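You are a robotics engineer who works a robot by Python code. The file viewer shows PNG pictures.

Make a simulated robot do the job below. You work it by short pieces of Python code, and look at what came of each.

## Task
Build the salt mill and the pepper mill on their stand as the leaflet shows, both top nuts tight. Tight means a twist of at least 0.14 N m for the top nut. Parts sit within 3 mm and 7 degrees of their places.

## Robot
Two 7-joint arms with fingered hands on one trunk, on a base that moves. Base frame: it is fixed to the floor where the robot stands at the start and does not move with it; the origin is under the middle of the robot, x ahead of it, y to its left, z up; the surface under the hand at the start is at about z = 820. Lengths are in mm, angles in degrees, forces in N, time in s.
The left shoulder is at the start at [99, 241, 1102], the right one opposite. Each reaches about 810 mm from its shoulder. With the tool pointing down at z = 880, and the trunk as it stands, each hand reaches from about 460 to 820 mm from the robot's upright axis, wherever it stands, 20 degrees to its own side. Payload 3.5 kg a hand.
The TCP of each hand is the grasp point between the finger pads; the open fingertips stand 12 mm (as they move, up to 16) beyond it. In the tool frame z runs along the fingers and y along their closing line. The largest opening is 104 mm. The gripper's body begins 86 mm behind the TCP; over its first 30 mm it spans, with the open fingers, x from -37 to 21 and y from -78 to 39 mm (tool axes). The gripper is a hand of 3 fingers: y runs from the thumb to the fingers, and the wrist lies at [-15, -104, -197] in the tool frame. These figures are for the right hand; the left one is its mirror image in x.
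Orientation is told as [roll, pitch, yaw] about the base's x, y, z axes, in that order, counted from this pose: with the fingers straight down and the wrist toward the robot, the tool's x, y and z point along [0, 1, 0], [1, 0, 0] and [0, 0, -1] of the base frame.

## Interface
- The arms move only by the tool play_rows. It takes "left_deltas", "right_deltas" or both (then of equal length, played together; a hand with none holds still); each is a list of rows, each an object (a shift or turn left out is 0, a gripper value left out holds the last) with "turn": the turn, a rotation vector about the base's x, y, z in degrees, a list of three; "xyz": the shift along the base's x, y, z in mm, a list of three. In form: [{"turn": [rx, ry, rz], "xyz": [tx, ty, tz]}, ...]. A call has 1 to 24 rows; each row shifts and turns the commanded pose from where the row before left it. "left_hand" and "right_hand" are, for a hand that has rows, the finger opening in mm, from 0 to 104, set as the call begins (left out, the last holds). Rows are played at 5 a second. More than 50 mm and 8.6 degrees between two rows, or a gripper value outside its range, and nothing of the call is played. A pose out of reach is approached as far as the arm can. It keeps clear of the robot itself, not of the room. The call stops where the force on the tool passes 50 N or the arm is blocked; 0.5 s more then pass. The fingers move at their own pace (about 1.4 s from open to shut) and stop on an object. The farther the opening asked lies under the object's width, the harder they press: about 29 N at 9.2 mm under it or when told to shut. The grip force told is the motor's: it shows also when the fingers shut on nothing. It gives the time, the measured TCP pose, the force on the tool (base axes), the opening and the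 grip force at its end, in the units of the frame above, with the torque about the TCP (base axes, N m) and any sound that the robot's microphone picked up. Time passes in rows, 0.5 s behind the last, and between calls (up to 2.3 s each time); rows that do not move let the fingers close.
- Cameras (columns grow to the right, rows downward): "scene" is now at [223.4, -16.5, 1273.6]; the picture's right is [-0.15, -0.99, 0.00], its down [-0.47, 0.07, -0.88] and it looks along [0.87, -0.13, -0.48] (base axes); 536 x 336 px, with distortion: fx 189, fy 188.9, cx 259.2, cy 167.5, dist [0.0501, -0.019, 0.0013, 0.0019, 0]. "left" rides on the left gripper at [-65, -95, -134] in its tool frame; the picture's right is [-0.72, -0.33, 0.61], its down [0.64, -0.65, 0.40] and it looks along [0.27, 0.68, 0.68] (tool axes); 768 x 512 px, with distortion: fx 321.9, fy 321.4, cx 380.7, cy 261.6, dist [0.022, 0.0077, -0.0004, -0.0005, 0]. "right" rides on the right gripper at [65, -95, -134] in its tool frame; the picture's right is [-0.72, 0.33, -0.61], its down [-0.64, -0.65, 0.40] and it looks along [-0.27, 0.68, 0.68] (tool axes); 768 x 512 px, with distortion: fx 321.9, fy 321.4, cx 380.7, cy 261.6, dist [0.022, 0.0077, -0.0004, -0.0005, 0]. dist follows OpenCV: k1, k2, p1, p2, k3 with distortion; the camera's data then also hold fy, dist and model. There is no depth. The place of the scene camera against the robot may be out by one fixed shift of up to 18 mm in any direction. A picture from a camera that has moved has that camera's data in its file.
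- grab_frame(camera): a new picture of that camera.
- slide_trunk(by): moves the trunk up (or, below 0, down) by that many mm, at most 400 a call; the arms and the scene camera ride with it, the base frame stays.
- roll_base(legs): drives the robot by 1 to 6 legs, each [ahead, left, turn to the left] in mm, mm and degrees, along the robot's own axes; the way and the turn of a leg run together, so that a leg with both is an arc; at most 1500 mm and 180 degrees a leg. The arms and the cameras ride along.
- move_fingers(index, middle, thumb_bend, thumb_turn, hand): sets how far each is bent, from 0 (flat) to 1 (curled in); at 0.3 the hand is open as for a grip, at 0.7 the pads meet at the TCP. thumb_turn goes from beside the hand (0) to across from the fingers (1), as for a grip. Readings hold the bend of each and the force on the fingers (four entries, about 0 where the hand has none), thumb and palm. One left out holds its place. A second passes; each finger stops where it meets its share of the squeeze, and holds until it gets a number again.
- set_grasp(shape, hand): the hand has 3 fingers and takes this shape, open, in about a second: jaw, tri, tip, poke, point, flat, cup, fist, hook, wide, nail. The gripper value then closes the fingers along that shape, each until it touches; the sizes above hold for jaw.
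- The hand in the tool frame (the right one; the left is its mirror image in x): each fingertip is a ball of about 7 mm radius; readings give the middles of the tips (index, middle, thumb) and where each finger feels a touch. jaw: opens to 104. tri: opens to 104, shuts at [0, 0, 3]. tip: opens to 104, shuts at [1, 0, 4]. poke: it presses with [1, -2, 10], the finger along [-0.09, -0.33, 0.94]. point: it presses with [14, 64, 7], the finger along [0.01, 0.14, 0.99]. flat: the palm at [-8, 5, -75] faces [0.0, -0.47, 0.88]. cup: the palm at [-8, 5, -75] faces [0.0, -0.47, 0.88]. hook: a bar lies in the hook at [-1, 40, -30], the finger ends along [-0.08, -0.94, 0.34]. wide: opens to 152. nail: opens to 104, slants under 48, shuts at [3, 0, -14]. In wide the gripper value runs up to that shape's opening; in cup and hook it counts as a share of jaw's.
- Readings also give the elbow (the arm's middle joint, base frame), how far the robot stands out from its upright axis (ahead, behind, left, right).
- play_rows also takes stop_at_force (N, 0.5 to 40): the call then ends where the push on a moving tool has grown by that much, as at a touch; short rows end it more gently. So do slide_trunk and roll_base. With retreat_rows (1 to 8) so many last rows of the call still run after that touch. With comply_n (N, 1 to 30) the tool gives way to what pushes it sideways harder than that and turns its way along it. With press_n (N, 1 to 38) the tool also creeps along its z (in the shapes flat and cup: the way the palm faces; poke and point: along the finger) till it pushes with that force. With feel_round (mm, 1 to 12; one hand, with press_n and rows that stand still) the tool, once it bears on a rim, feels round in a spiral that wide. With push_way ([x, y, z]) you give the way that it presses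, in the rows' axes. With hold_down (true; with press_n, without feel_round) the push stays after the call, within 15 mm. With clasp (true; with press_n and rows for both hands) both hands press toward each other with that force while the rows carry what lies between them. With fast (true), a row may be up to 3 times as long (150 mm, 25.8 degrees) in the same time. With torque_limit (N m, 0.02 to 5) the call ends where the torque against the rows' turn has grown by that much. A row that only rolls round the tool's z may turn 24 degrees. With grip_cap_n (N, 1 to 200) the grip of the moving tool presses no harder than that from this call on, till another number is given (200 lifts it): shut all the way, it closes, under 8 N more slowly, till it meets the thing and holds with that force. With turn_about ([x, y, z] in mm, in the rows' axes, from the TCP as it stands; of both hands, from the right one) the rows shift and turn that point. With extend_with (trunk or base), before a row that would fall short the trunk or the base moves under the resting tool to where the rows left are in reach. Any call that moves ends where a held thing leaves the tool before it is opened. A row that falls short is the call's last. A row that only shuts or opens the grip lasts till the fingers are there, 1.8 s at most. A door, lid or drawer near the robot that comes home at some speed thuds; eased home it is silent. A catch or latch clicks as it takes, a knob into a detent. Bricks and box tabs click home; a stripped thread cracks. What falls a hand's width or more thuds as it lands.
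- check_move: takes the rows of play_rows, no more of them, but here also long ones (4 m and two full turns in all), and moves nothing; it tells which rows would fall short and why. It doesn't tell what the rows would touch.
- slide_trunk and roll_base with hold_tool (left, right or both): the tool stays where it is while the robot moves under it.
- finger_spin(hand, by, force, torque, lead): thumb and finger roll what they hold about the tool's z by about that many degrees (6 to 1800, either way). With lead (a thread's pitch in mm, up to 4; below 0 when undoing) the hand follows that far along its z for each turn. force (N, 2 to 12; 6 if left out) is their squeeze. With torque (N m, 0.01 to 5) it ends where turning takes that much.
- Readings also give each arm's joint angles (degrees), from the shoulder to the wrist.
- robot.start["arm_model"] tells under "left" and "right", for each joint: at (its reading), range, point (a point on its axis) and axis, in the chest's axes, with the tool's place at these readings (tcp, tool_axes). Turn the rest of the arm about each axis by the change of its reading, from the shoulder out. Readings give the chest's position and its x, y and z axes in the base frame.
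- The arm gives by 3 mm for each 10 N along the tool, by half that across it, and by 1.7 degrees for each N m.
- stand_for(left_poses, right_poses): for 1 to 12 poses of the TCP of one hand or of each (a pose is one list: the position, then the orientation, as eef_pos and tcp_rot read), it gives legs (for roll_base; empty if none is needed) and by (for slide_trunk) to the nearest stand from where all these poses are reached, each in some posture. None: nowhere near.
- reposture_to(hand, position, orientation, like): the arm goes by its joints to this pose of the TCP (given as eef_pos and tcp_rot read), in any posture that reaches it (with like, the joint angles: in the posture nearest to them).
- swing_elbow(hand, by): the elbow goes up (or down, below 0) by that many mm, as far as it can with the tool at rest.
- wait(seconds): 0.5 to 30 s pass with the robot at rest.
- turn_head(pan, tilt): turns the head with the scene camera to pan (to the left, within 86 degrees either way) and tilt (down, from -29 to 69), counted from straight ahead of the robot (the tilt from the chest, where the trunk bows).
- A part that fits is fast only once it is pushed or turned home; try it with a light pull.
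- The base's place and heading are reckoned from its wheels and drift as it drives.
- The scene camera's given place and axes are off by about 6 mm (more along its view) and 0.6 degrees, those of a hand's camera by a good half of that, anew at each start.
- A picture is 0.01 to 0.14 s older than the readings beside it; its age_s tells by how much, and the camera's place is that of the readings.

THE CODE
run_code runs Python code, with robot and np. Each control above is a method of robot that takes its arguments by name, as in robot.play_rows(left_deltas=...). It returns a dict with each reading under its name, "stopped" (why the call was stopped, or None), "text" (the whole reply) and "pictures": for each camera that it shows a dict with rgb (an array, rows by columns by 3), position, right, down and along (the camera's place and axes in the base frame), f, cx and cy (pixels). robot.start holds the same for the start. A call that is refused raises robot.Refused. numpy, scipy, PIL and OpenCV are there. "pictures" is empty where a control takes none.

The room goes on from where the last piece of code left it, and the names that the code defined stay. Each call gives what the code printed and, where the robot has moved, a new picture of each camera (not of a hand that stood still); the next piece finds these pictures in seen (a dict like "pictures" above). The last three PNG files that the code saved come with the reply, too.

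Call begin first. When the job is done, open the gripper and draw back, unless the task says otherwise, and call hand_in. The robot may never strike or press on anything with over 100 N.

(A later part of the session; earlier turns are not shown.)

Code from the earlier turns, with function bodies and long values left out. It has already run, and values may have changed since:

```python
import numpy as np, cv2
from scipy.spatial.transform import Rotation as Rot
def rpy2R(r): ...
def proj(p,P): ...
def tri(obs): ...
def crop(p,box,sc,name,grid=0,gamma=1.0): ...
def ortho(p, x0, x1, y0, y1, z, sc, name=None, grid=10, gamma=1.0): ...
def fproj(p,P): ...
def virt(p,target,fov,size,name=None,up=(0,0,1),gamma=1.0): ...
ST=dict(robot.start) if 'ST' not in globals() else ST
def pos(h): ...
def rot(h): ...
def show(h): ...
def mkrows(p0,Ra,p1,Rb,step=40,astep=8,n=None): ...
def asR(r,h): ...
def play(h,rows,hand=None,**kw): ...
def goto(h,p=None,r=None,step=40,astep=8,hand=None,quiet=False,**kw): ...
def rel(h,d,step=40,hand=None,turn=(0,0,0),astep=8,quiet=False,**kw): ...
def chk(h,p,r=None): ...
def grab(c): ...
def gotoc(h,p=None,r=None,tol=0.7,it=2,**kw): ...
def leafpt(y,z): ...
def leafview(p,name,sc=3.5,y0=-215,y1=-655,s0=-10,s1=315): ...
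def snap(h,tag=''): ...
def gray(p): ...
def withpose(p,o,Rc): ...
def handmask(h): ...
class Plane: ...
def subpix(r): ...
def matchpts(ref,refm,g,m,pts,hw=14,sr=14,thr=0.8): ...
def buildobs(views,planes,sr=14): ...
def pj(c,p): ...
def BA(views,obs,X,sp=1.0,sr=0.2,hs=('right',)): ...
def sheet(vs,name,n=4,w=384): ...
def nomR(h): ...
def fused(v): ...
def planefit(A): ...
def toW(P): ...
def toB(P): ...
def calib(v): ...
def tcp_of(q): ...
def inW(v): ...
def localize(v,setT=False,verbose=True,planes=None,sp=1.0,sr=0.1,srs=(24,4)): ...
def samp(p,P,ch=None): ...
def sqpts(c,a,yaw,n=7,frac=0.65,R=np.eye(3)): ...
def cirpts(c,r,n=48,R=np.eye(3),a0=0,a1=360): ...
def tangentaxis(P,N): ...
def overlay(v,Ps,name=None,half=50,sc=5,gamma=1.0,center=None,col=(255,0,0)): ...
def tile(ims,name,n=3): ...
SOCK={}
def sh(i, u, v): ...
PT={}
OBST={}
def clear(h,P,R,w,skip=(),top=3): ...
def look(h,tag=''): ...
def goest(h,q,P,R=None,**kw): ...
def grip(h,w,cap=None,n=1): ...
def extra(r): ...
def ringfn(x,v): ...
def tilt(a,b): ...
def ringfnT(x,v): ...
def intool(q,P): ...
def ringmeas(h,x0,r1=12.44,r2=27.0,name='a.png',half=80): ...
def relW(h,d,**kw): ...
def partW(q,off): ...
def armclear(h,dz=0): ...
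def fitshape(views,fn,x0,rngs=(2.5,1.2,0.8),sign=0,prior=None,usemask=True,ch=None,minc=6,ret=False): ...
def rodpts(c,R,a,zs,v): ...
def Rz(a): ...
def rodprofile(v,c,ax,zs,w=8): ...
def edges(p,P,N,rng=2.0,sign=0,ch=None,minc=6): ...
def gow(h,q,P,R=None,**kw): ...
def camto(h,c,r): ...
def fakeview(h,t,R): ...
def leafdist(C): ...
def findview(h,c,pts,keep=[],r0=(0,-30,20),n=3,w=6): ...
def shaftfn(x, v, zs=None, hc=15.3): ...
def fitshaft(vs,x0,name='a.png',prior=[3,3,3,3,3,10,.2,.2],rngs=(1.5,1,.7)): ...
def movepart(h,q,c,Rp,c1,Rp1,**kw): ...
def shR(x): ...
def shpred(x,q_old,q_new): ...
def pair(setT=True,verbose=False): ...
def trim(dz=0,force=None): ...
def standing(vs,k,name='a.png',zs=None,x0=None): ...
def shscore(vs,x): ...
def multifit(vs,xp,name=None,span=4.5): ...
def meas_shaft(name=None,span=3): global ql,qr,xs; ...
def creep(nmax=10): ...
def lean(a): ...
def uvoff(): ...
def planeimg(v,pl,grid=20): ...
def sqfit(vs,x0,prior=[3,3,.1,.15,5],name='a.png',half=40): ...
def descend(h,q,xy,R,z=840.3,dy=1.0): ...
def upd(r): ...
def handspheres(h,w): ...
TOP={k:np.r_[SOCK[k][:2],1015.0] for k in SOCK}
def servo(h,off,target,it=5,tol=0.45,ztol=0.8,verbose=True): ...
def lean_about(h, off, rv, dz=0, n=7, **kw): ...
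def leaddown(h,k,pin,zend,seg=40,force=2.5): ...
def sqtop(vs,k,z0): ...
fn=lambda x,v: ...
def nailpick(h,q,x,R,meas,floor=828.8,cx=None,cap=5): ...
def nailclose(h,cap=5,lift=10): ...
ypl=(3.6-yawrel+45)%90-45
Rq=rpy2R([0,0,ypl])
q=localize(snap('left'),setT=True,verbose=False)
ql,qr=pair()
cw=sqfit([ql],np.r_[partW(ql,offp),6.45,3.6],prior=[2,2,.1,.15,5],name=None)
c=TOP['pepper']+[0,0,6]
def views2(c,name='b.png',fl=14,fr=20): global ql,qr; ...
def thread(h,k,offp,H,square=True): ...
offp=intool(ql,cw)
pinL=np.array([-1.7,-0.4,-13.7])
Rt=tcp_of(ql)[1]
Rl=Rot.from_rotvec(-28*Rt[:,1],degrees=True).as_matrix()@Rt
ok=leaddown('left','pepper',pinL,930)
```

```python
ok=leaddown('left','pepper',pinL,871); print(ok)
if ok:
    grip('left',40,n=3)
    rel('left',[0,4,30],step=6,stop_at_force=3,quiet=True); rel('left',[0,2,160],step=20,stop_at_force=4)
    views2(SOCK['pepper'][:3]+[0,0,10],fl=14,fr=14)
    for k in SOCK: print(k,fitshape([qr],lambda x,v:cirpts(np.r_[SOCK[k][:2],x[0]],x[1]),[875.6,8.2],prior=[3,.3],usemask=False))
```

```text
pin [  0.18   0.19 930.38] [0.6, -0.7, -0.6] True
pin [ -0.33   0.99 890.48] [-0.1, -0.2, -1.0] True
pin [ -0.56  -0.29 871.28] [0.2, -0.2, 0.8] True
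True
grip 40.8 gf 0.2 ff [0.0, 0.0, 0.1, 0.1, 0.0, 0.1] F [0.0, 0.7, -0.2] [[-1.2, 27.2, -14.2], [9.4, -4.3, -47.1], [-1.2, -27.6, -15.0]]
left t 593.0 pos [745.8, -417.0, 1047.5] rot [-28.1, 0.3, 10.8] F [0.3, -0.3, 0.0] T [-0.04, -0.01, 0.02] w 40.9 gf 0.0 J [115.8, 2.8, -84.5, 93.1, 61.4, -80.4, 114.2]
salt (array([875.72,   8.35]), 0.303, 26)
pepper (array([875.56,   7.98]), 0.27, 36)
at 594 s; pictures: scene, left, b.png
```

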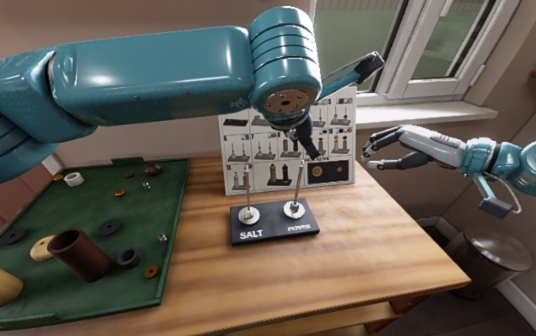

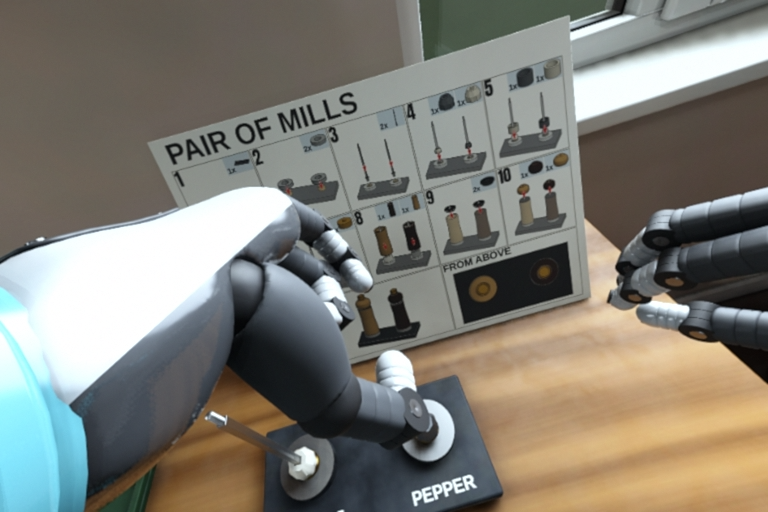

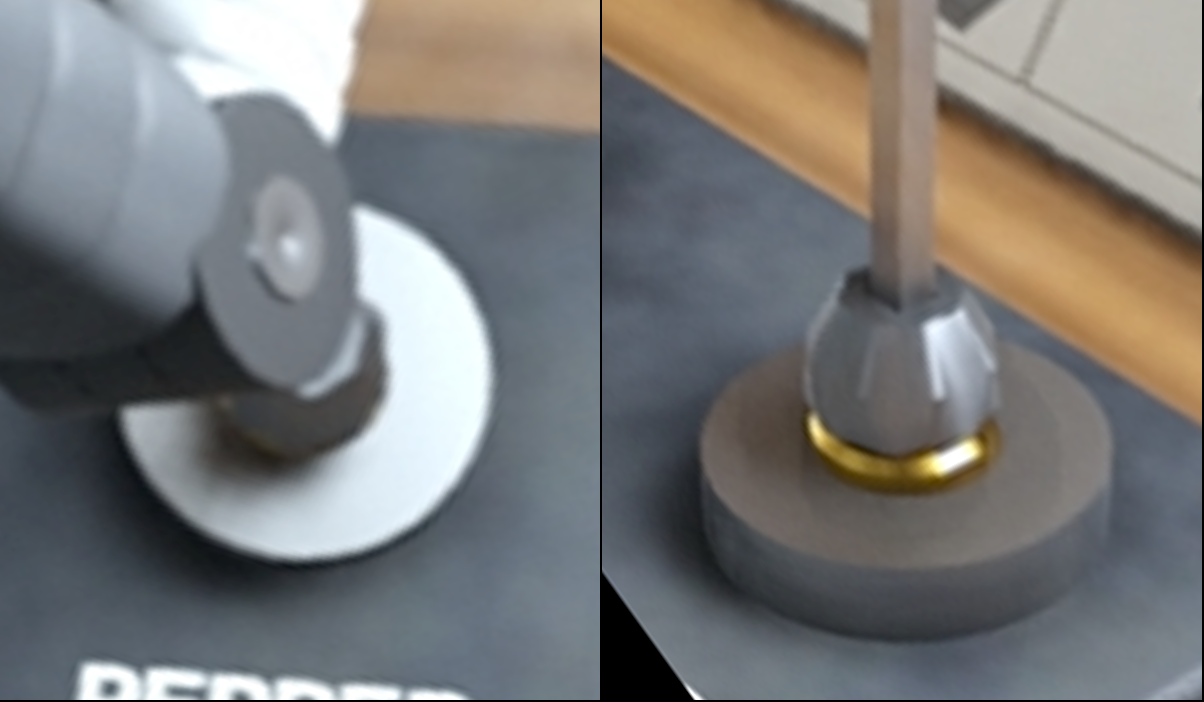

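```python
OBST['stP']=(741.5,-415.2,13,877)
rel('left',[0,0,50],quiet=True); goto('left',toB([740,-100,1110]),[0,0,0],quiet=True,hand=80)
upd(robot.set_grasp(shape='tri',hand='left')); grip('left',90,cap=200,n=2); grip('left',6,n=2)
goto('left',toB([700,230,1100]),[0,-10,-20]); print(armclear('left'))
goto('right',toB([680,-560,1090]),[0,-10,10],hand=54,quiet=True)
g=PT['grD']
for yaw in (-10,0,10,20):
    R=rpy2R([24,0,yaw]); Pp=np.r_[g[:2],843]-R@[0,-1.3,3.5]; print(yaw,clear('right',Pp,R,54,skip=('grD',),top=4),chk('right',toB(Pp),R)[:120].split('\n')[0])
```

```text
grip 92.2 gf 0.1 ff [0.0, 0.0, 0.1, 0.0, 0.0, 0.0] F [0.4, -0.4, 0.0] [[-7.4, 50.2, 4.9], [9.1, 52.8, 4.1], [-0.3, -50.3, 3.5]]
grip 6.3 gf 0.1 ff [0.0, 0.0, 0.0, 0.0, 0.0, 0.1] F [-0.4, 0.1, -0.6] [[-8.7, 9.0, 3.2], [9.6, 7.3, 3.1], [-1.1, -6.1, 1.0]]
left t 603.5 pos [696.6, 227.0, 1101.3] rot [0.0, -10.3, -20.2] F [-0.4, -0.3, 0.1] T [0.0, 0.03, -0.04] w 7.0 gf 0.1 J [111.8, 90.4, -68.2, 90.5, 104.9, -76.5, -17.0]
([(253, 'bodyL'), (318, 'holdB')], array([ 333.39,  268.5 , 1128.57]))
-10 [(16.2, 'sprA', 2), (27.4, 'bodyD', 12), (38.7, 'washA', 13), (66.8, 'discA', 6)] every row is in reach
0 [(24.6, 'sprA', 2), (32.5, 'washA', 13), (32.9, 'bodyD', 12), (59.7, 'discA', 7)] every row is in reach
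10 [(26.4, 'washA', 13), (30.2, 'bodyD', 6), (33.6, 'sprA', 2), (52.9, 'discA', 7)] every row is in reach
20 [(20.7, 'washA', 13), (24.1, 'bodyD', 6), (42.8, 'sprA', 2), (47.6, 'discA', 7)] every row is in reach
at 605 s; pictures: scene, right, left
```

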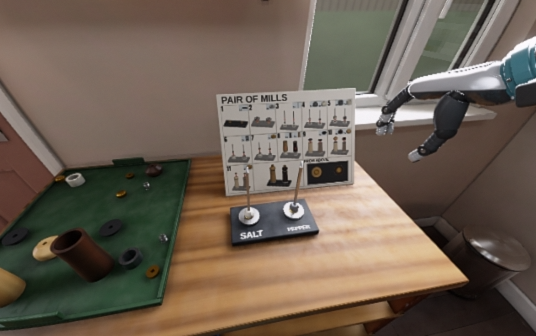

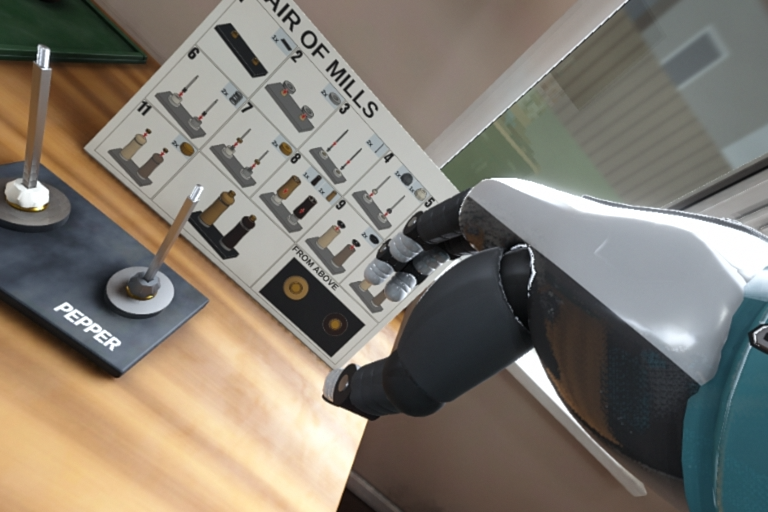

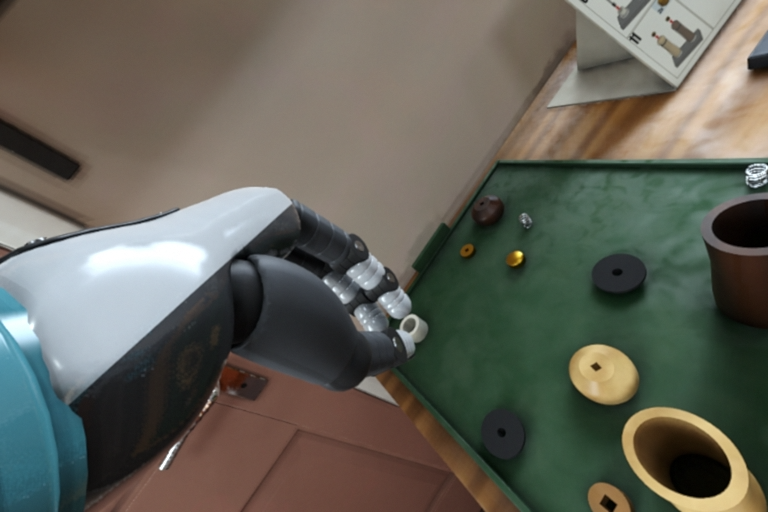

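```python
Rp=rpy2R([24,0,6]); ctr=np.array([0,-1.3,3.5]); Pp=np.r_[g[:2],843]-Rp@ctr
localize(snap('right'),setT=True,verbose=False)
goto('right',toB(Pp+[0,-20,240]),Rp,quiet=True); print(armclear('right',-240))
goto('right',toB(Pp+[0,0,110]),Rp,quiet=True); goto('right',toB(Pp+[0,0,50]),Rp,step=15); print(armclear('right',-50)); q=inW(snap('right'))
def ringfit(vs,x0,prior=[4,4,.15,.05,.05],name='a.png',half=70,fn=None,rngs=(3,2,1,.7)):
    fn=fn or ringfn; x,r_,n_=fitshape(vs,fn,x0,prior=prior,rngs=rngs,usemask=False,minc=2)
    if name: tile([overlay(v,[fn(x,v)[0]],half=half,sc=4,gamma=0.7) for v in vs],name)
    print('ring',x,r_,n_); return x
g=ringfit([q],np.r_[g[:2],852.8,13,19]); print(intool(q,np.r_[g[:2],843]))
```

```text
([(115, 'shS'), (124, 'shP')], array([ 574.48, -437.74, 1082.09]))
right t 612.0 pos [658.0, -34.4, 892.3] rot [24.1, 0.2, 6.2] F [-0.2, 0.1, -1.1] T [0.01, 0.0, -0.01] w 51.5 gf 0.0 J [93.2, -14.6, -92.5, 85.9, 41.2, -73.0, 109.1]
([(103, 'shP'), (103, 'shS')], array([ 586.44, -418.27, 1046.19]))
ring [656.51 -33.   852.86  13.04  19.03] 0.095 55
[-20.08  -0.12  46.19]
at 613 s; pictures: scene, right, a.png
```

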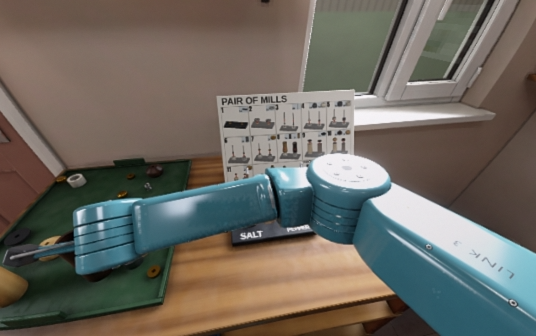

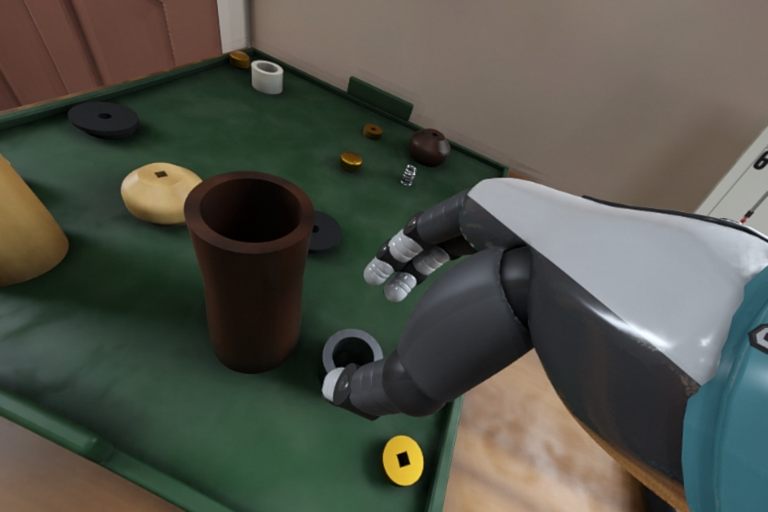

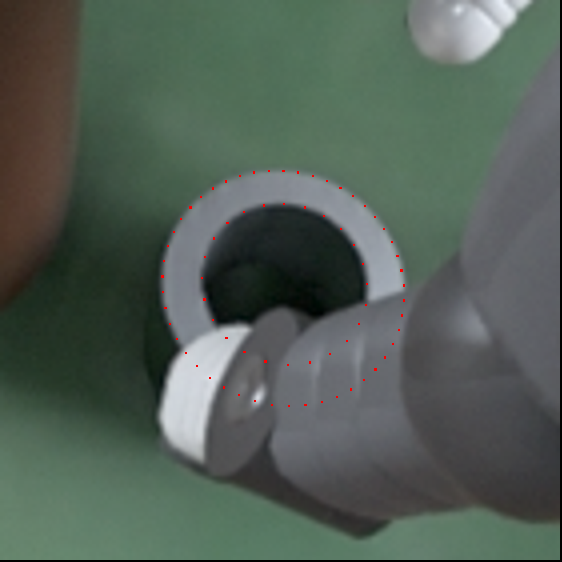

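```python
Pp=np.r_[g[:2],843]-Rp@ctr
gow('right',q,Pp+[0,0,15],Rp,step=6,stop_at_force=3); q=inW(snap('right'))
gow('right',q,Pp,Rp,step=3,stop_at_force=2.5); q=inW(snap('right')); g=ringfit([q],g,name=None); print(intool(q,np.r_[g[:2],843]))
r=grip('right',0,cap=7,n=3); print(r.get('right_touch'))
rel('right',[0,-2,20],step=5,quiet=True); q=inW(snap('right'))
gt=ringfit([q],np.r_[g[0],g[1]-2,g[2]+20,13.04,19.03,0,0],prior=[4,4,1,.03,.03,5,5],fn=ringfnT); print(intool(q,gt))
upd(robot.wait(seconds=3)); q2=inW(snap('right')); gt=ringfit([q2],gt,prior=[4,4,1,.03,.03,5,5],fn=ringfnT); print(intool(q2,gt),ST['right_touch'])
```

```text
ring [656.88 -32.56 853.1   13.16  19.15] 0.135 72
[-0.52  0.85  4.8 ]
grip 31.4 gf 6.6 ff [3.9, 3.1, 0.0, 0.1, 6.7, 0.0] F [0.0, 0.1, 0.1] [[8.7, 23.1, 3.7], [-8.8, 23.6, 3.5], [-0.4, -24.4, 2.9]]
[[7.0, 19.3, 3.2], [-7.2, 19.1, 5.4], [0.1, -17.8, 3.2]]
ring [657.11 -35.18 872.67  13.09  18.99   0.65   0.42] 0.135 82
[ 4.05  0.3  -6.04]
ring [657.25 -35.15 872.34  13.12  18.97   0.44   0.24] 0.095 82
[ 3.97  0.44 -5.83] [[7.1, 19.3, 2.8], [-6.9, 19.5, 4.8], [0.4, -18.6, 2.7]]
at 624 s; pictures: scene, right, a.png
```

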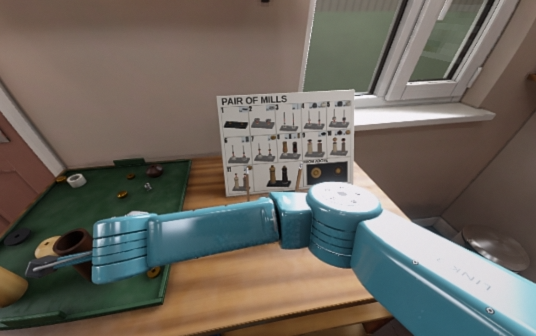

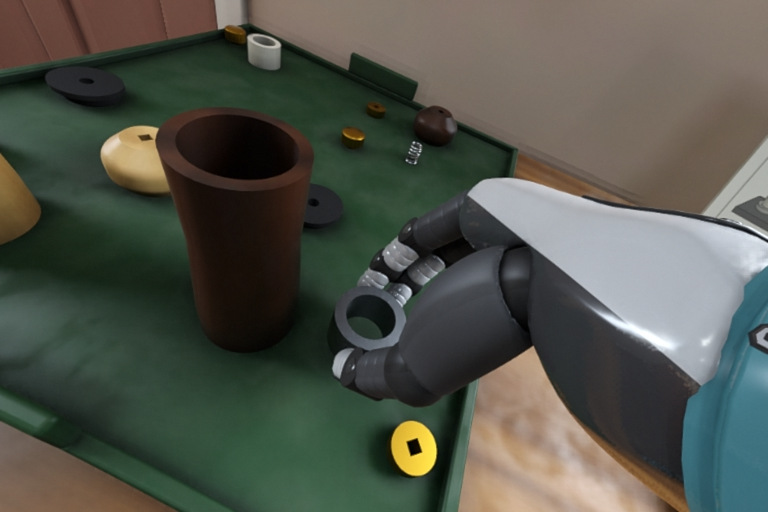

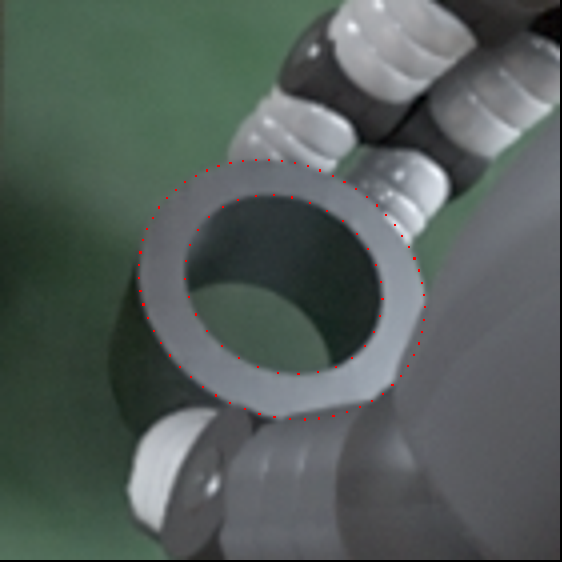

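```python
del OBST['grD']; offp=intool(q2,gt)
rel('right',[0,-15,210],step=20,quiet=True)
Rq=rpy2R([24,0,6])
goto('right',toB(np.r_[SOCK['pepper'][:2],1085]-Rq@offp),Rq,step=30)
q=servo('right',offp,np.r_[SOCK['pepper'][:2],1055],tol=1.5,ztol=3,it=2)
gt=ringfit([q],np.r_[partW(q,offp),13.1,19,0,0],prior=[4,4,.5,.03,.03,5,5],fn=ringfnT); offp=intool(q,gt); print(offp)
print(clear('right',np.r_[SOCK['pepper'][:2],877]-Rq@offp,Rq,38,top=4))
ok=leaddown('right','pepper',offp,903,seg=60); print(ok,armclear('right'))
q=localize(snap('right'),verbose=False); gt=ringfit([q],np.r_[partW(q,offp),13.1,19,0,0],prior=[4,4,.5,.03,.03,5,5],fn=ringfnT); print(intool(q,gt))
```

```text
right t 630.0 pos [747.7, -421.2, 1075.0] rot [24.1, 0.2, 6.2] F [0.0, 0.3, -1.1] T [0.04, 0.01, 0.0] w 30.5 gf 6.8 J [115.8, 53.3, -83.0, 112.1, 85.8, -64.9, 64.9]
err [ -3.6    2.15 -26.01] rot [24.02  0.15  5.99] True
err [ 1.18 -2.75 -2.16] rot [24.03  0.11  5.96] True
ring [ 739.79 -412.66 1056.93   13.13   18.98    1.52   -0.85] 0.161 76
[ 3.74 -0.12 -5.68]
[(-1.1, 'ringP', 0), (5.4, 'stP', 12), (13.4, 'shP', 12), (80.1, 'ringS', 6)]
pin [  -1.63    2.6  1056.87] [0.4, 0.6, 0.1] True
pin [ -0.86  -0.93 996.62] [-0.4, -0.4, -0.5] True
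pin [  0.6    2.49 935.03] [0.6, -0.9, -0.1] True
pin [  0.12  -1.88 902.3 ] [-0.5, 0.0, -1.2] True
True ([(96, 'shP'), (181, 'stP')], array([ 494.49, -753.52, 1100.04]))
ring [ 741.9  -416.98  902.4    13.12   18.99    3.52    0.96] 0.103 70
[ 3.77  0.17 -5.74]
at 645 s; pictures: scene, right, a.png
```

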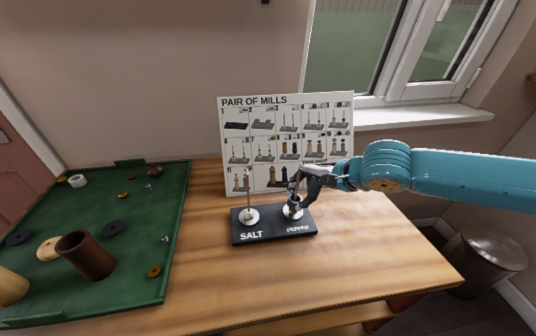

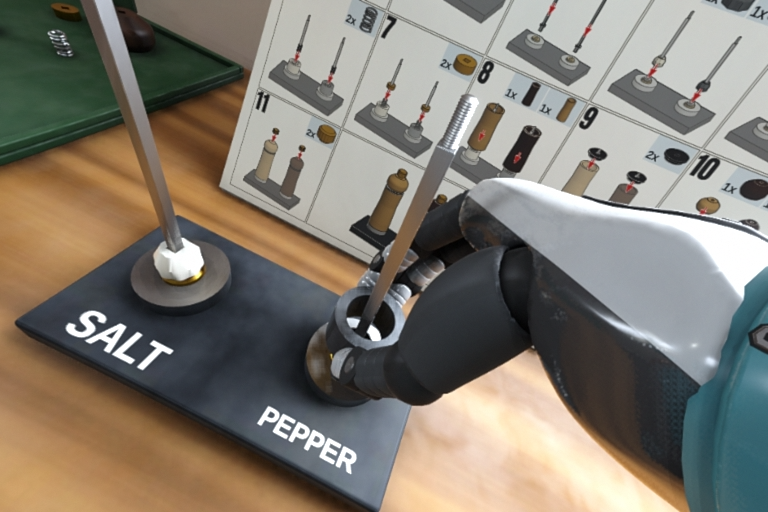

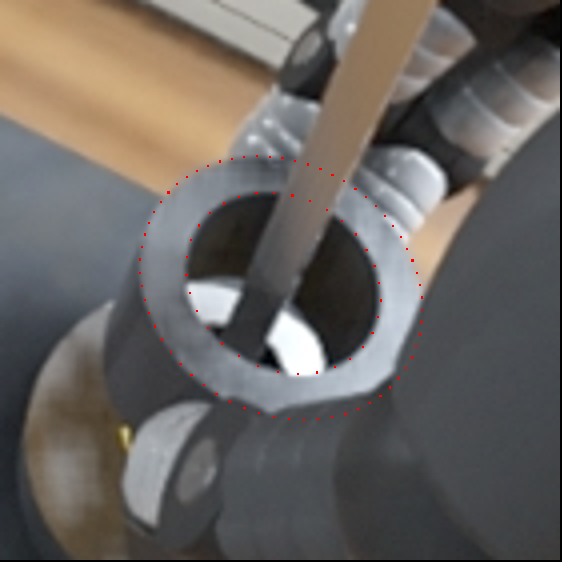

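```python
def grlower(h,k,q,gt):
    movepart(h,q,gt[:3],tilt(gt[5]*0.8,gt[6]*0.8),np.r_[SOCK[k][:2],897],np.eye(3),step=2,astep=1)
    off=intool(q,gt); q=servo(h,off,np.r_[SOCK[k][:2],895],tol=0.5)
    g2=ringfit([q],np.r_[partW(q,off),13.1,19,0,0],prior=[4,4,.5,.03,.03,5,5],fn=ringfnT)
    r=rel(h,[0,0,-20],step=1.5,stop_at_force=3)
    q=localize(snap(h),verbose=False); g2=ringfit([q],np.r_[partW(q,off),13.1,19,0,0],prior=[4,4,.5,.03,.03,5,5],fn=ringfnT); print(ST[h+'_force'],ST[h+'_touch'])
    return q,g2
q,gt=grlower('right','pepper',q,gt)
```

```text
err [-0.05 -0.79 -1.95] rot [21.19 -0.75  6.05] True
err [ 1.    0.07 -0.51] rot [21.19 -0.73  6.06] True
err [-0.05  0.13 -0.11] rot [21.19 -0.75  6.05] True
ring [ 741.72 -415.69  894.87   13.12   18.98    1.02   -0.39] 0.142 75
STOPPED: stopped in row 14 (right hand): the force on the tool change
right t 652.1 pos [745.2, -418.1, 869.4] rot [21.2, -0.7, 6.1] F [-0.5, 0.5, 0.3] T [0.0, 0.02, 0.0] w 30.7 gf 7.0 J [95.8, 54.2, -97.0, 117.7, 51.7, -47.5, 78.5]
ring [ 742.46 -416.51  876.47   13.12   18.99   -0.     -0.32] 0.097 74
[0.2, 1.1, 0.0] [[7.0, 17.8, 2.8], [-7.5, 18.2, 5.0], [0.9, -18.5, 2.4]]
at 653 s; pictures: scene, right, a.png
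```

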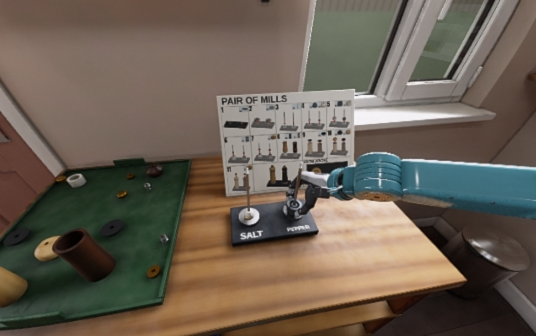

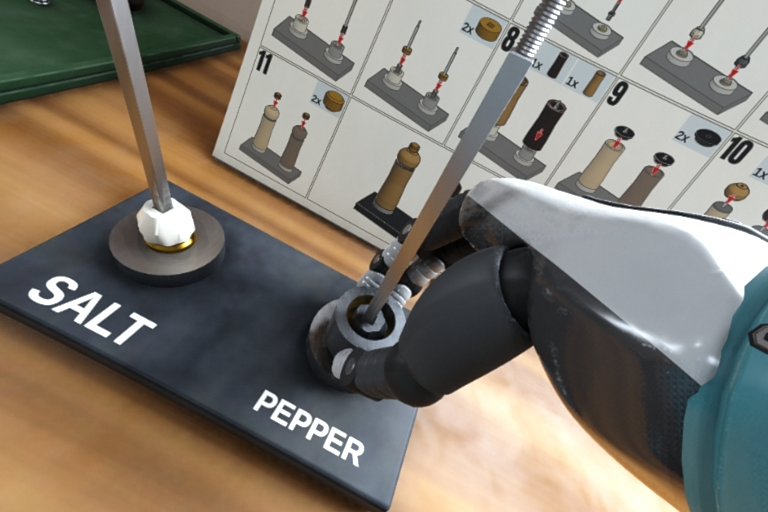

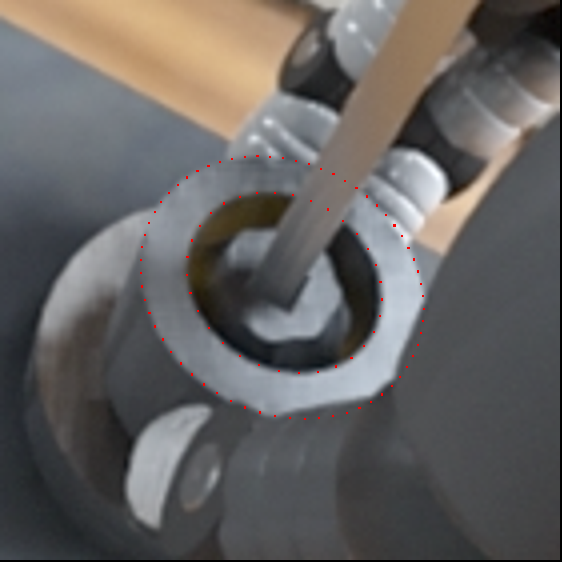

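```python
def center_release(h,k,q,gt,w=54):
    off=intool(q,gt); e=SOCK[k][:2]-gt[:2]
    for i in range(3):
        if np.abs(e).max()<0.5: break
        relW(h,[*(0.8*e),0.2],quiet=True); q=localize(snap(h),verbose=False); g2=ringfit([q],np.r_[partW(q,off),13.1,19,0,0],prior=[4,4,.3,.03,.03,2,2],fn=ringfnT,name=None); e=SOCK[k][:2]-g2[:2]
    grip(h,w,n=3)
    s=-1 if h=='right' else 1
    rel(h,[0,3*s,30],step=6,stop_at_force=3,quiet=True); q=localize(snap(h),verbose=False)
    g2=ringfit([q],np.r_[SOCK[k][:2],876.7,13.1,19]); print('final off',g2[:2]-SOCK[k][:2])
    rel(h,[0,2*s,150],step=20,stop_at_force=4)
center_release('right','pepper',q,gt); OBST['stP']=(741.5,-415.2,19,877)
```

```text
ring [ 741.32 -415.79  877.11   13.13   18.99    1.79   -1.21] 0.102 70
ring [ 741.51 -414.73  876.91   13.13   18.99    1.04   -1.39] 0.14 68
grip 53.7 gf 0.0 ff [0.0, 0.0, 0.0, 0.0, 0.1, 0.1] F [-0.6, -0.3, -0.4] [[9.8, 33.0, 4.2], [-8.9, 33.8, 3.7], [0.3, -35.3, 3.6]]
ring [ 741.43 -414.36  876.68   13.1    18.98] 0.109 59
final off [-0.08  0.85]
right t 665.0 pos [745.8, -419.1, 1051.9] rot [21.2, -0.7, 6.3] F [0.7, -0.8, -1.2] T [0.0, 0.0, -0.02] w 53.7 gf 0.1 J [116.0, 53.3, -85.2, 115.2, 81.5, -64.8, 67.2]
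at 665 s; pictures: scene, right, a.png
```

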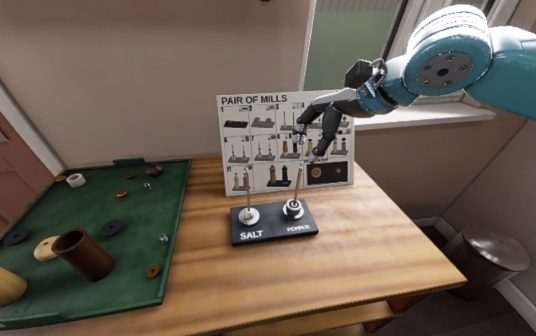

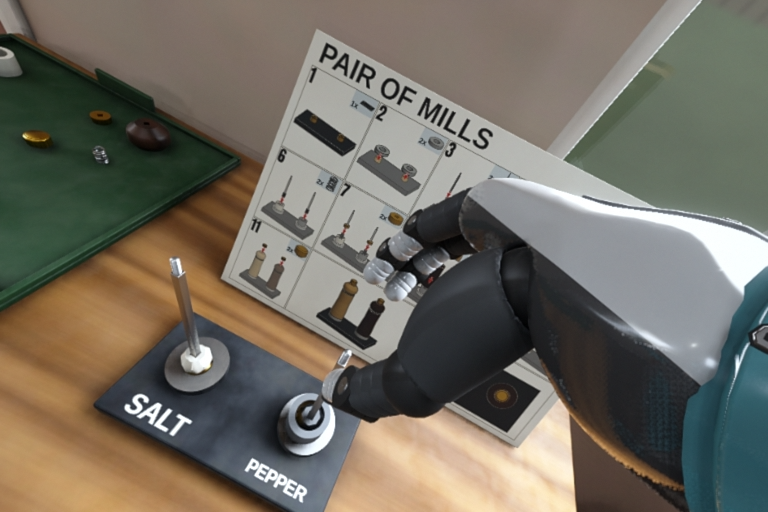

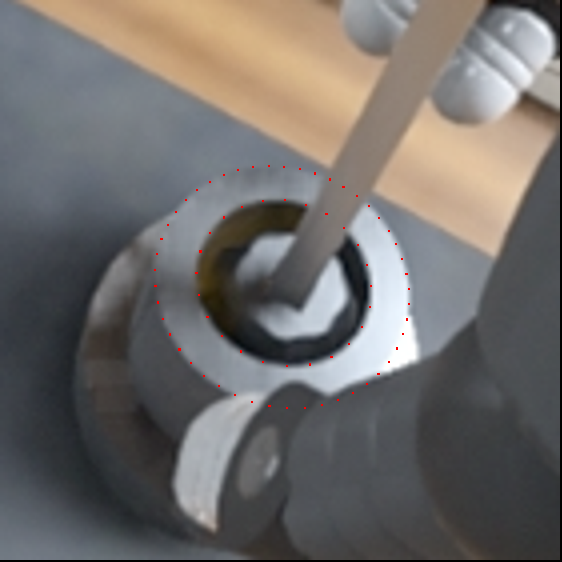

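```python
rel('right',[0,0,50],quiet=True); goto('right',toB([660,-680,1110]),[0,-15,10],quiet=True,hand=6)
goto('left',toB([720,60,1080]),[0,-10,-10],quiet=True,hand=54)
upd(robot.roll_base(legs=[[0,235,0]])); print(ST['robot x, y, heading'])
localize(snap('right'),setT=True,sp=5,sr=1)
g=PT['grW']
for yaw in (0,10,20,30):
    R=rpy2R([-24,0,yaw]); Pp=np.r_[g[:2],843]-R@[0,0,3.5]; print(yaw,clear('left',Pp,R,54,skip=('grW',),top=3),chk('left',toB(Pp),R)[:120].split('\n')[0])
q=inW(snap('left')); ortho(q,900,1080,150,400,835,4,'a.png',grid=20,gamma=0.7);
```

```text
[214.9, -42.1, 0.0]
loc right n 177 med 0.05 d [-0.45 -4.34  0.82 -0.03  0.01 -0.15]
0 [(30.9, 'nutB', 0), (123.4, 'discB', 15), (129.7, 'washB', 6)] every row is in reach
10 [(24.9, 'nutB', 0), (120.1, 'discB', 17), (135.8, 'washB', 6)] every row is in reach
20 [(17.8, 'nutB', 1), (114.4, 'discB', 17), (131.2, 'washB', 12)] every row is in reach
30 [(9.4, 'nutB', 1), (111.0, 'discB', 17), (125.3, 'washB', 12)] every row is in reach
at 672 s; pictures: scene, right, left, a.png
```

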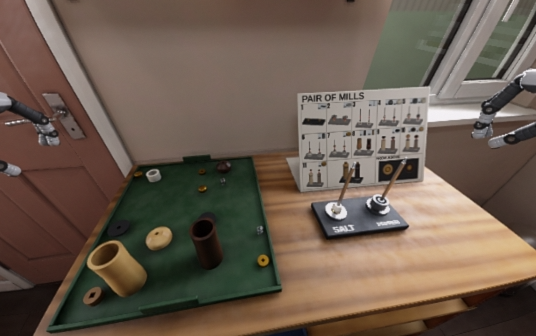

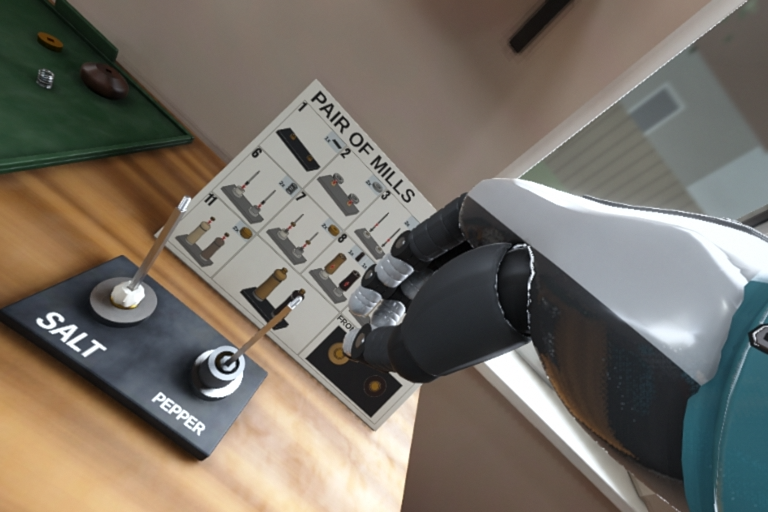

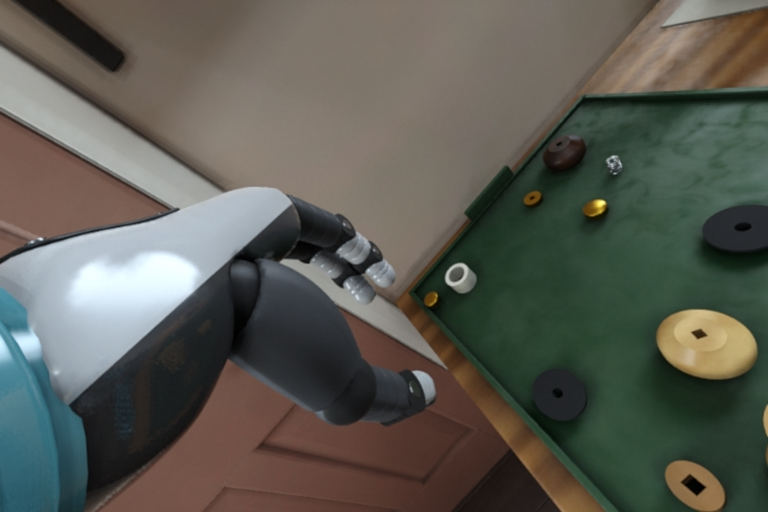

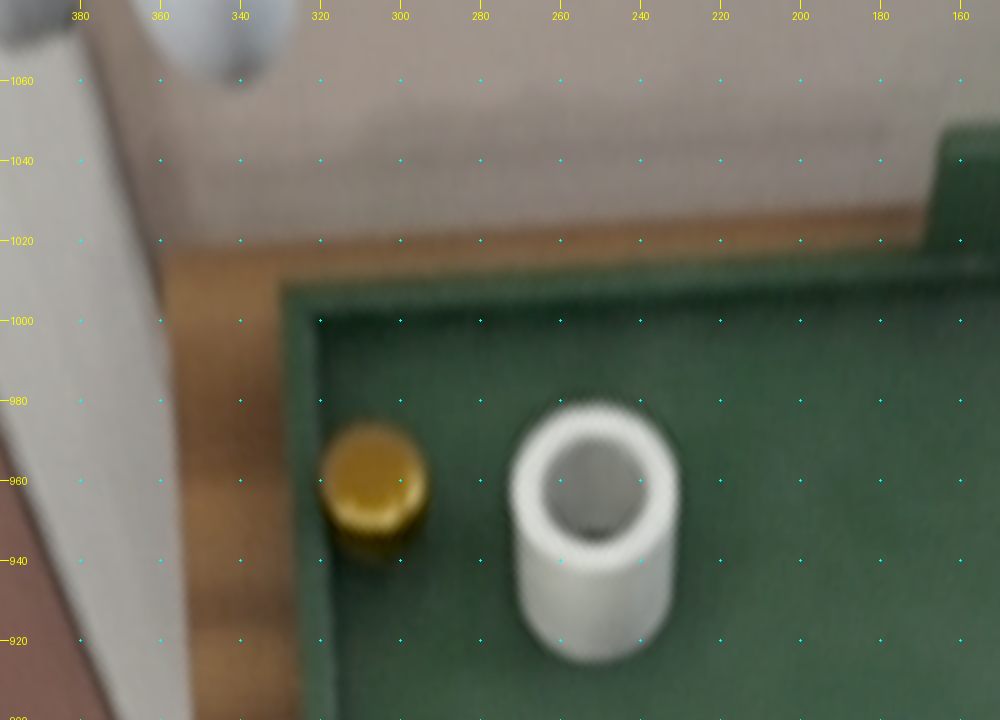

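```python
h='left'
Rg=rpy2R([-24,0,5]); print(Rg)
c=np.r_[PT['grW'][:2],843]
Pg=c-Rg@np.array([0,0,3.5])
print(clear(h,Pg,Rg,54,skip=('grW',)))
print(chk(h,toB(Pg+[0,0,70]),[-24,0,5]))
q=inW(snap(h))
gow(h,q,Pg+[0,0,70],Rg,step=25,astep=5); show(h)
q=localize(snap(h),setT=False,sp=2,sr=0.4)
g=ringfit([q],PT['grW'],prior=[4,4,.5,.2,.2]); print(intool(q,g))
print(armclear(h))
```

```text
[[-0.08  1.    0.04]
 [ 0.91  0.09 -0.41]
 [-0.41 -0.   -0.91]]
[(27.9, 'nutB', 0), (122.0, 'discB', 15), (132.8, 'washB', 6)]
every row is in reach
left fingertips at the last pose, as now bent (base frame): [[976.0, 250.0, 917.0], [975.0, 267.0, 909.0], [907.0, 253.0, 914.0]]
left t 675.9 pos [943.2, 257.4, 916.5] rot [-24.0, 0.0, 5.3] F [0.9, 0.8, 1.1] T [-0.02, -0.02, 0.03] w 52.2 gf 0.1 J [90.9, 40.7, -71.9, 55.2, 86.1, -51.7, 23.1]
localize: too few
ring [940.66 251.89 852.4   13.08  19.18] 0.112 56
[26.33 -1.52 58.65]
([(153, 'bodyL'), (202, 'discB')], array([ 551.09,  371.43, 1079.8 ]))
at 676 s; pictures: scene, left, a.png
```

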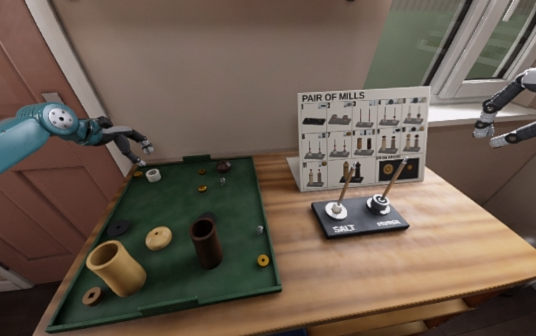

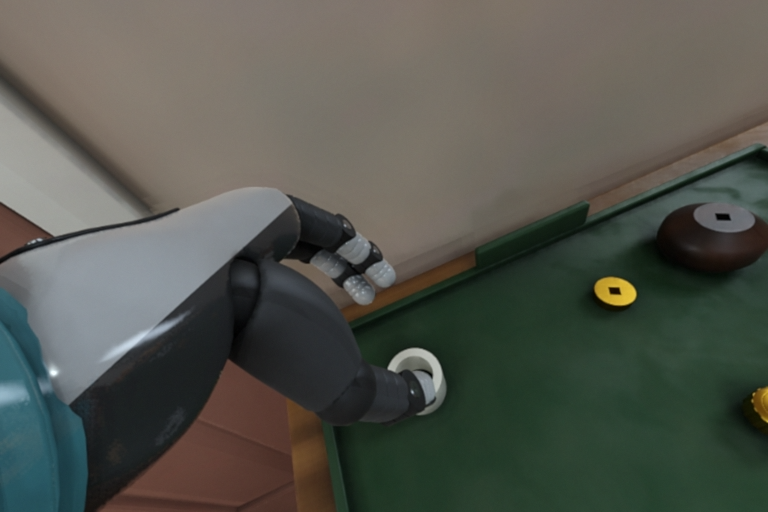

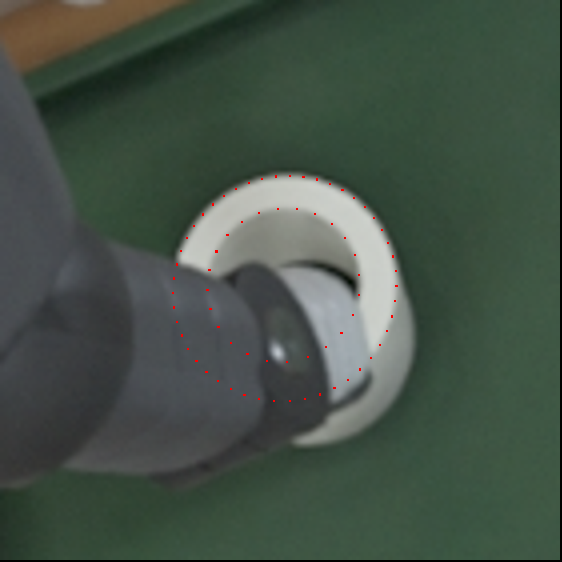

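```python
c=np.r_[g[:2],843]; Pg=c-Rg@np.array([0,0,3.5])
gow(h,q,Pg+[0,0,20],Rg,step=8,stop_at_force=3)
q=inW(snap(h)); g=ringfit([q],g,prior=[4,4,.3,.1,.1],name=None); print(intool(q,g))
c=np.r_[g[:2],843]; Pg=c-Rg@np.array([0,0,3.5])
gow(h,q,Pg,Rg,step=4,stop_at_force=2.5); show(h)
q=inW(snap(h)); g=ringfit([q],g,prior=[4,4,.3,.1,.1]); print(intool(q,np.r_[g[:2],843]), ST[h+'_finger forces'])
```

```text
ring [939.1  251.89 852.37  13.1   19.15] 0.082 72
[ 4.25 -0.08 13.13]
left t 680.8 pos [940.4, 259.5, 848.4] rot [-24.0, 0.0, 4.7] F [-0.8, -0.6, 0.6] T [-0.04, -0.03, 0.0] w 52.2 gf 0.0 J [83.1, 38.6, -70.1, 50.8, 86.9, -45.3, 17.1]
ring [940.44 251.93 852.54  13.18  19.22] 0.071 71
[-0.3   0.39  5.29] [0.0, 0.0, 0.0, 0.1, 0.0, 0.0]
at 681 s; pictures: scene, left, a.png
```

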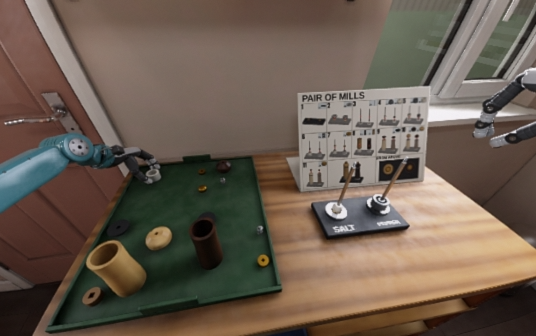

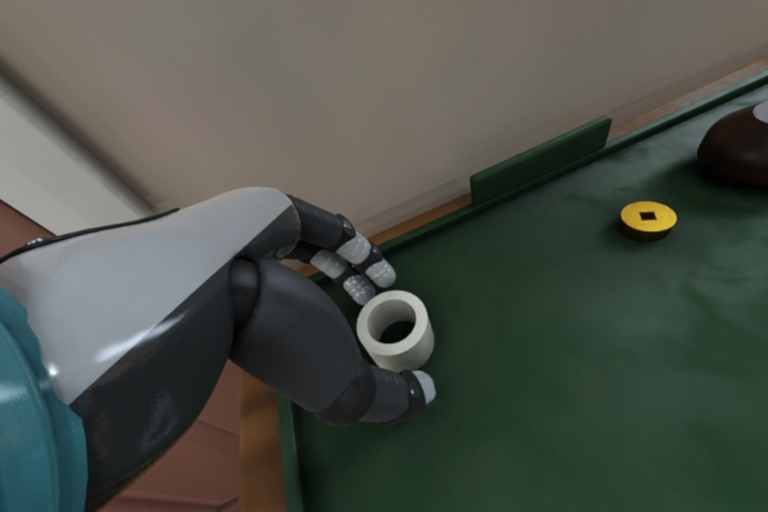

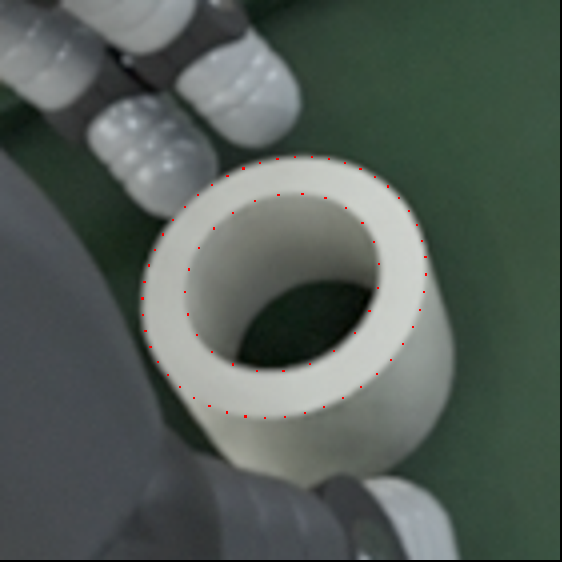

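```python
relW(h,[0,0.3,-1.7],quiet=True)
grip(h,0,cap=7,n=3); print(ST[h+'_grip_width'],ST[h+'_finger forces'],ST.get(h+'_touch'))
q0=inW(snap(h)); g=ringfit([q0],g,prior=[4,4,.3,.1,.1],name=None); offg=intool(q0,g); print(offg)
rel(h,[0,0,30],step=6,quiet=True); print(ST[h+'_grip_width'],ST[h+'_finger forces'],ST.get(h+'_touch'))
q=inW(snap(h)); gt=ringfit([q],np.r_[partW(q,offg),13.1,19.1,0,0],prior=[4,4,1,.03,.03,5,5],fn=ringfnT); print(intool(q,gt))
```

```text
grip 32.8 gf 4.9 ff [2.0, 2.8, 0.0, 0.0, 4.7, 0.0] F [-0.9, -0.5, -0.2] [[-8.7, 23.7, 3.5], [8.9, 22.6, 4.2], [0.4, -25.4, 3.3]]
32.8 [2.0, 2.8, 0.0, 0.0, 4.7, 0.0] [[-7.1, 18.6, 2.8], [6.8, 17.8, 4.7], [0.3, -18.7, 2.1]]
ring [940.6  250.77 852.42  13.15  19.15] 0.099 70
[-5.42 -0.25 -5.56]
30.7 [2.6, 2.9, 0.0, 0.0, 5.7, 0.1] [[-6.5, 16.5, 2.5], [6.5, 17.6, 4.7], [-0.7, -18.0, 3.5]]
ring [939.67 253.21 881.81  13.12  19.09  -1.39   0.33] 0.097 94
[-4.93 -0.91 -5.93]
at 686 s; pictures: scene, left, a.png
```

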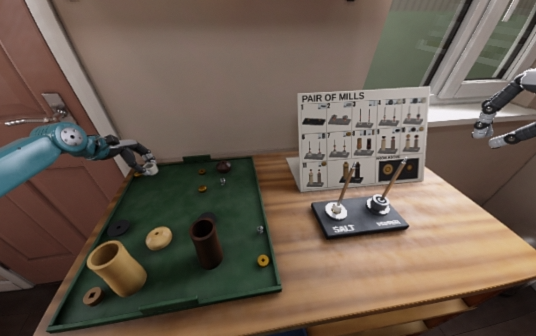

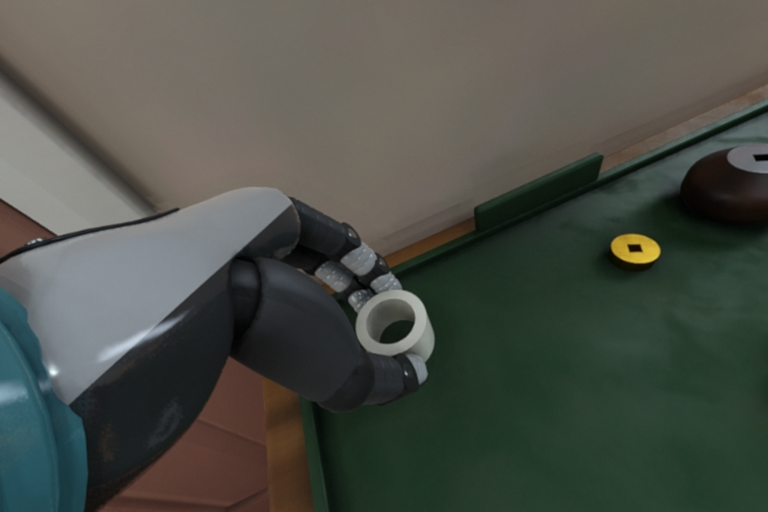

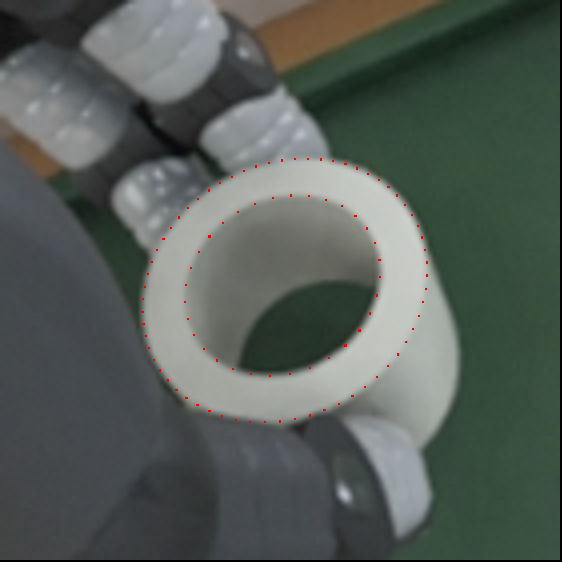

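```python
offg=intool(q,gt)
rel(h,[-20,-10,80],step=15,quiet=True)
print(chk(h,[740,200,1085],[-24,0,0]))
goto(h,[740,200,1085],[-24,0,0],step=25,astep=4)
q=inW(snap(h)); gt2=ringfit([q],np.r_[partW(q,offg),13.1,19.1,0,0],prior=[4,4,1,.03,.03,5,5],fn=ringfnT); print(intool(q,gt2))
r=upd(robot.roll_base(legs=[[0,-235,0]])); print(ST['robot x, y, heading']); show('left'); show('right')
print(ST['left_grip_width'],ST['left_finger forces'])
```

```text
every row is in reach
left fingertips at the last pose, as now bent (base frame): [[761.0, 188.0, 1084.0], [760.0, 205.0, 1077.0], [713.0, 197.0, 1081.0]]
left t 690.3 pos [736.8, 200.2, 1083.9] rot [-24.3, 0.2, 0.3] F [-0.9, 0.1, -0.4] T [0.0, -0.01, 0.0] w 31.7 gf 7.8 J [107.8, 67.5, -68.3, 113.4, 89.1, -73.0, 56.6]
ring [ 736.    193.7  1091.21   13.11   19.09   -3.25    1.04] 0.094 93
[-4.37 -0.5  -6.28]
[216.3, -271.5, 0.4]
left t 692.8 pos [735.6, -30.3, 1082.8] rot [-24.1, 0.2, 0.4] F [-0.1, -0.2, 0.4] T [-0.01, 0.03, 0.04] w 31.7 gf 6.5 J [107.8, 67.4, -68.3, 113.4, 89.0, -73.3, 56.6]
right t 692.8 pos [665.8, -674.4, 1110.3] rot [-0.1, -14.8, 10.7] F [-0.1, -0.5, -0.5] T [0.03, 0.01, -0.03] w 5.0 gf 0.0 J [122.1, 95.4, -73.7, 122.0, 91.9, -72.3, 19.3]
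31.7 [2.3, 4.0, 0.0, 0.0, 5.8, 0.1]
at 693 s; pictures: scene, right, left, a.png
```

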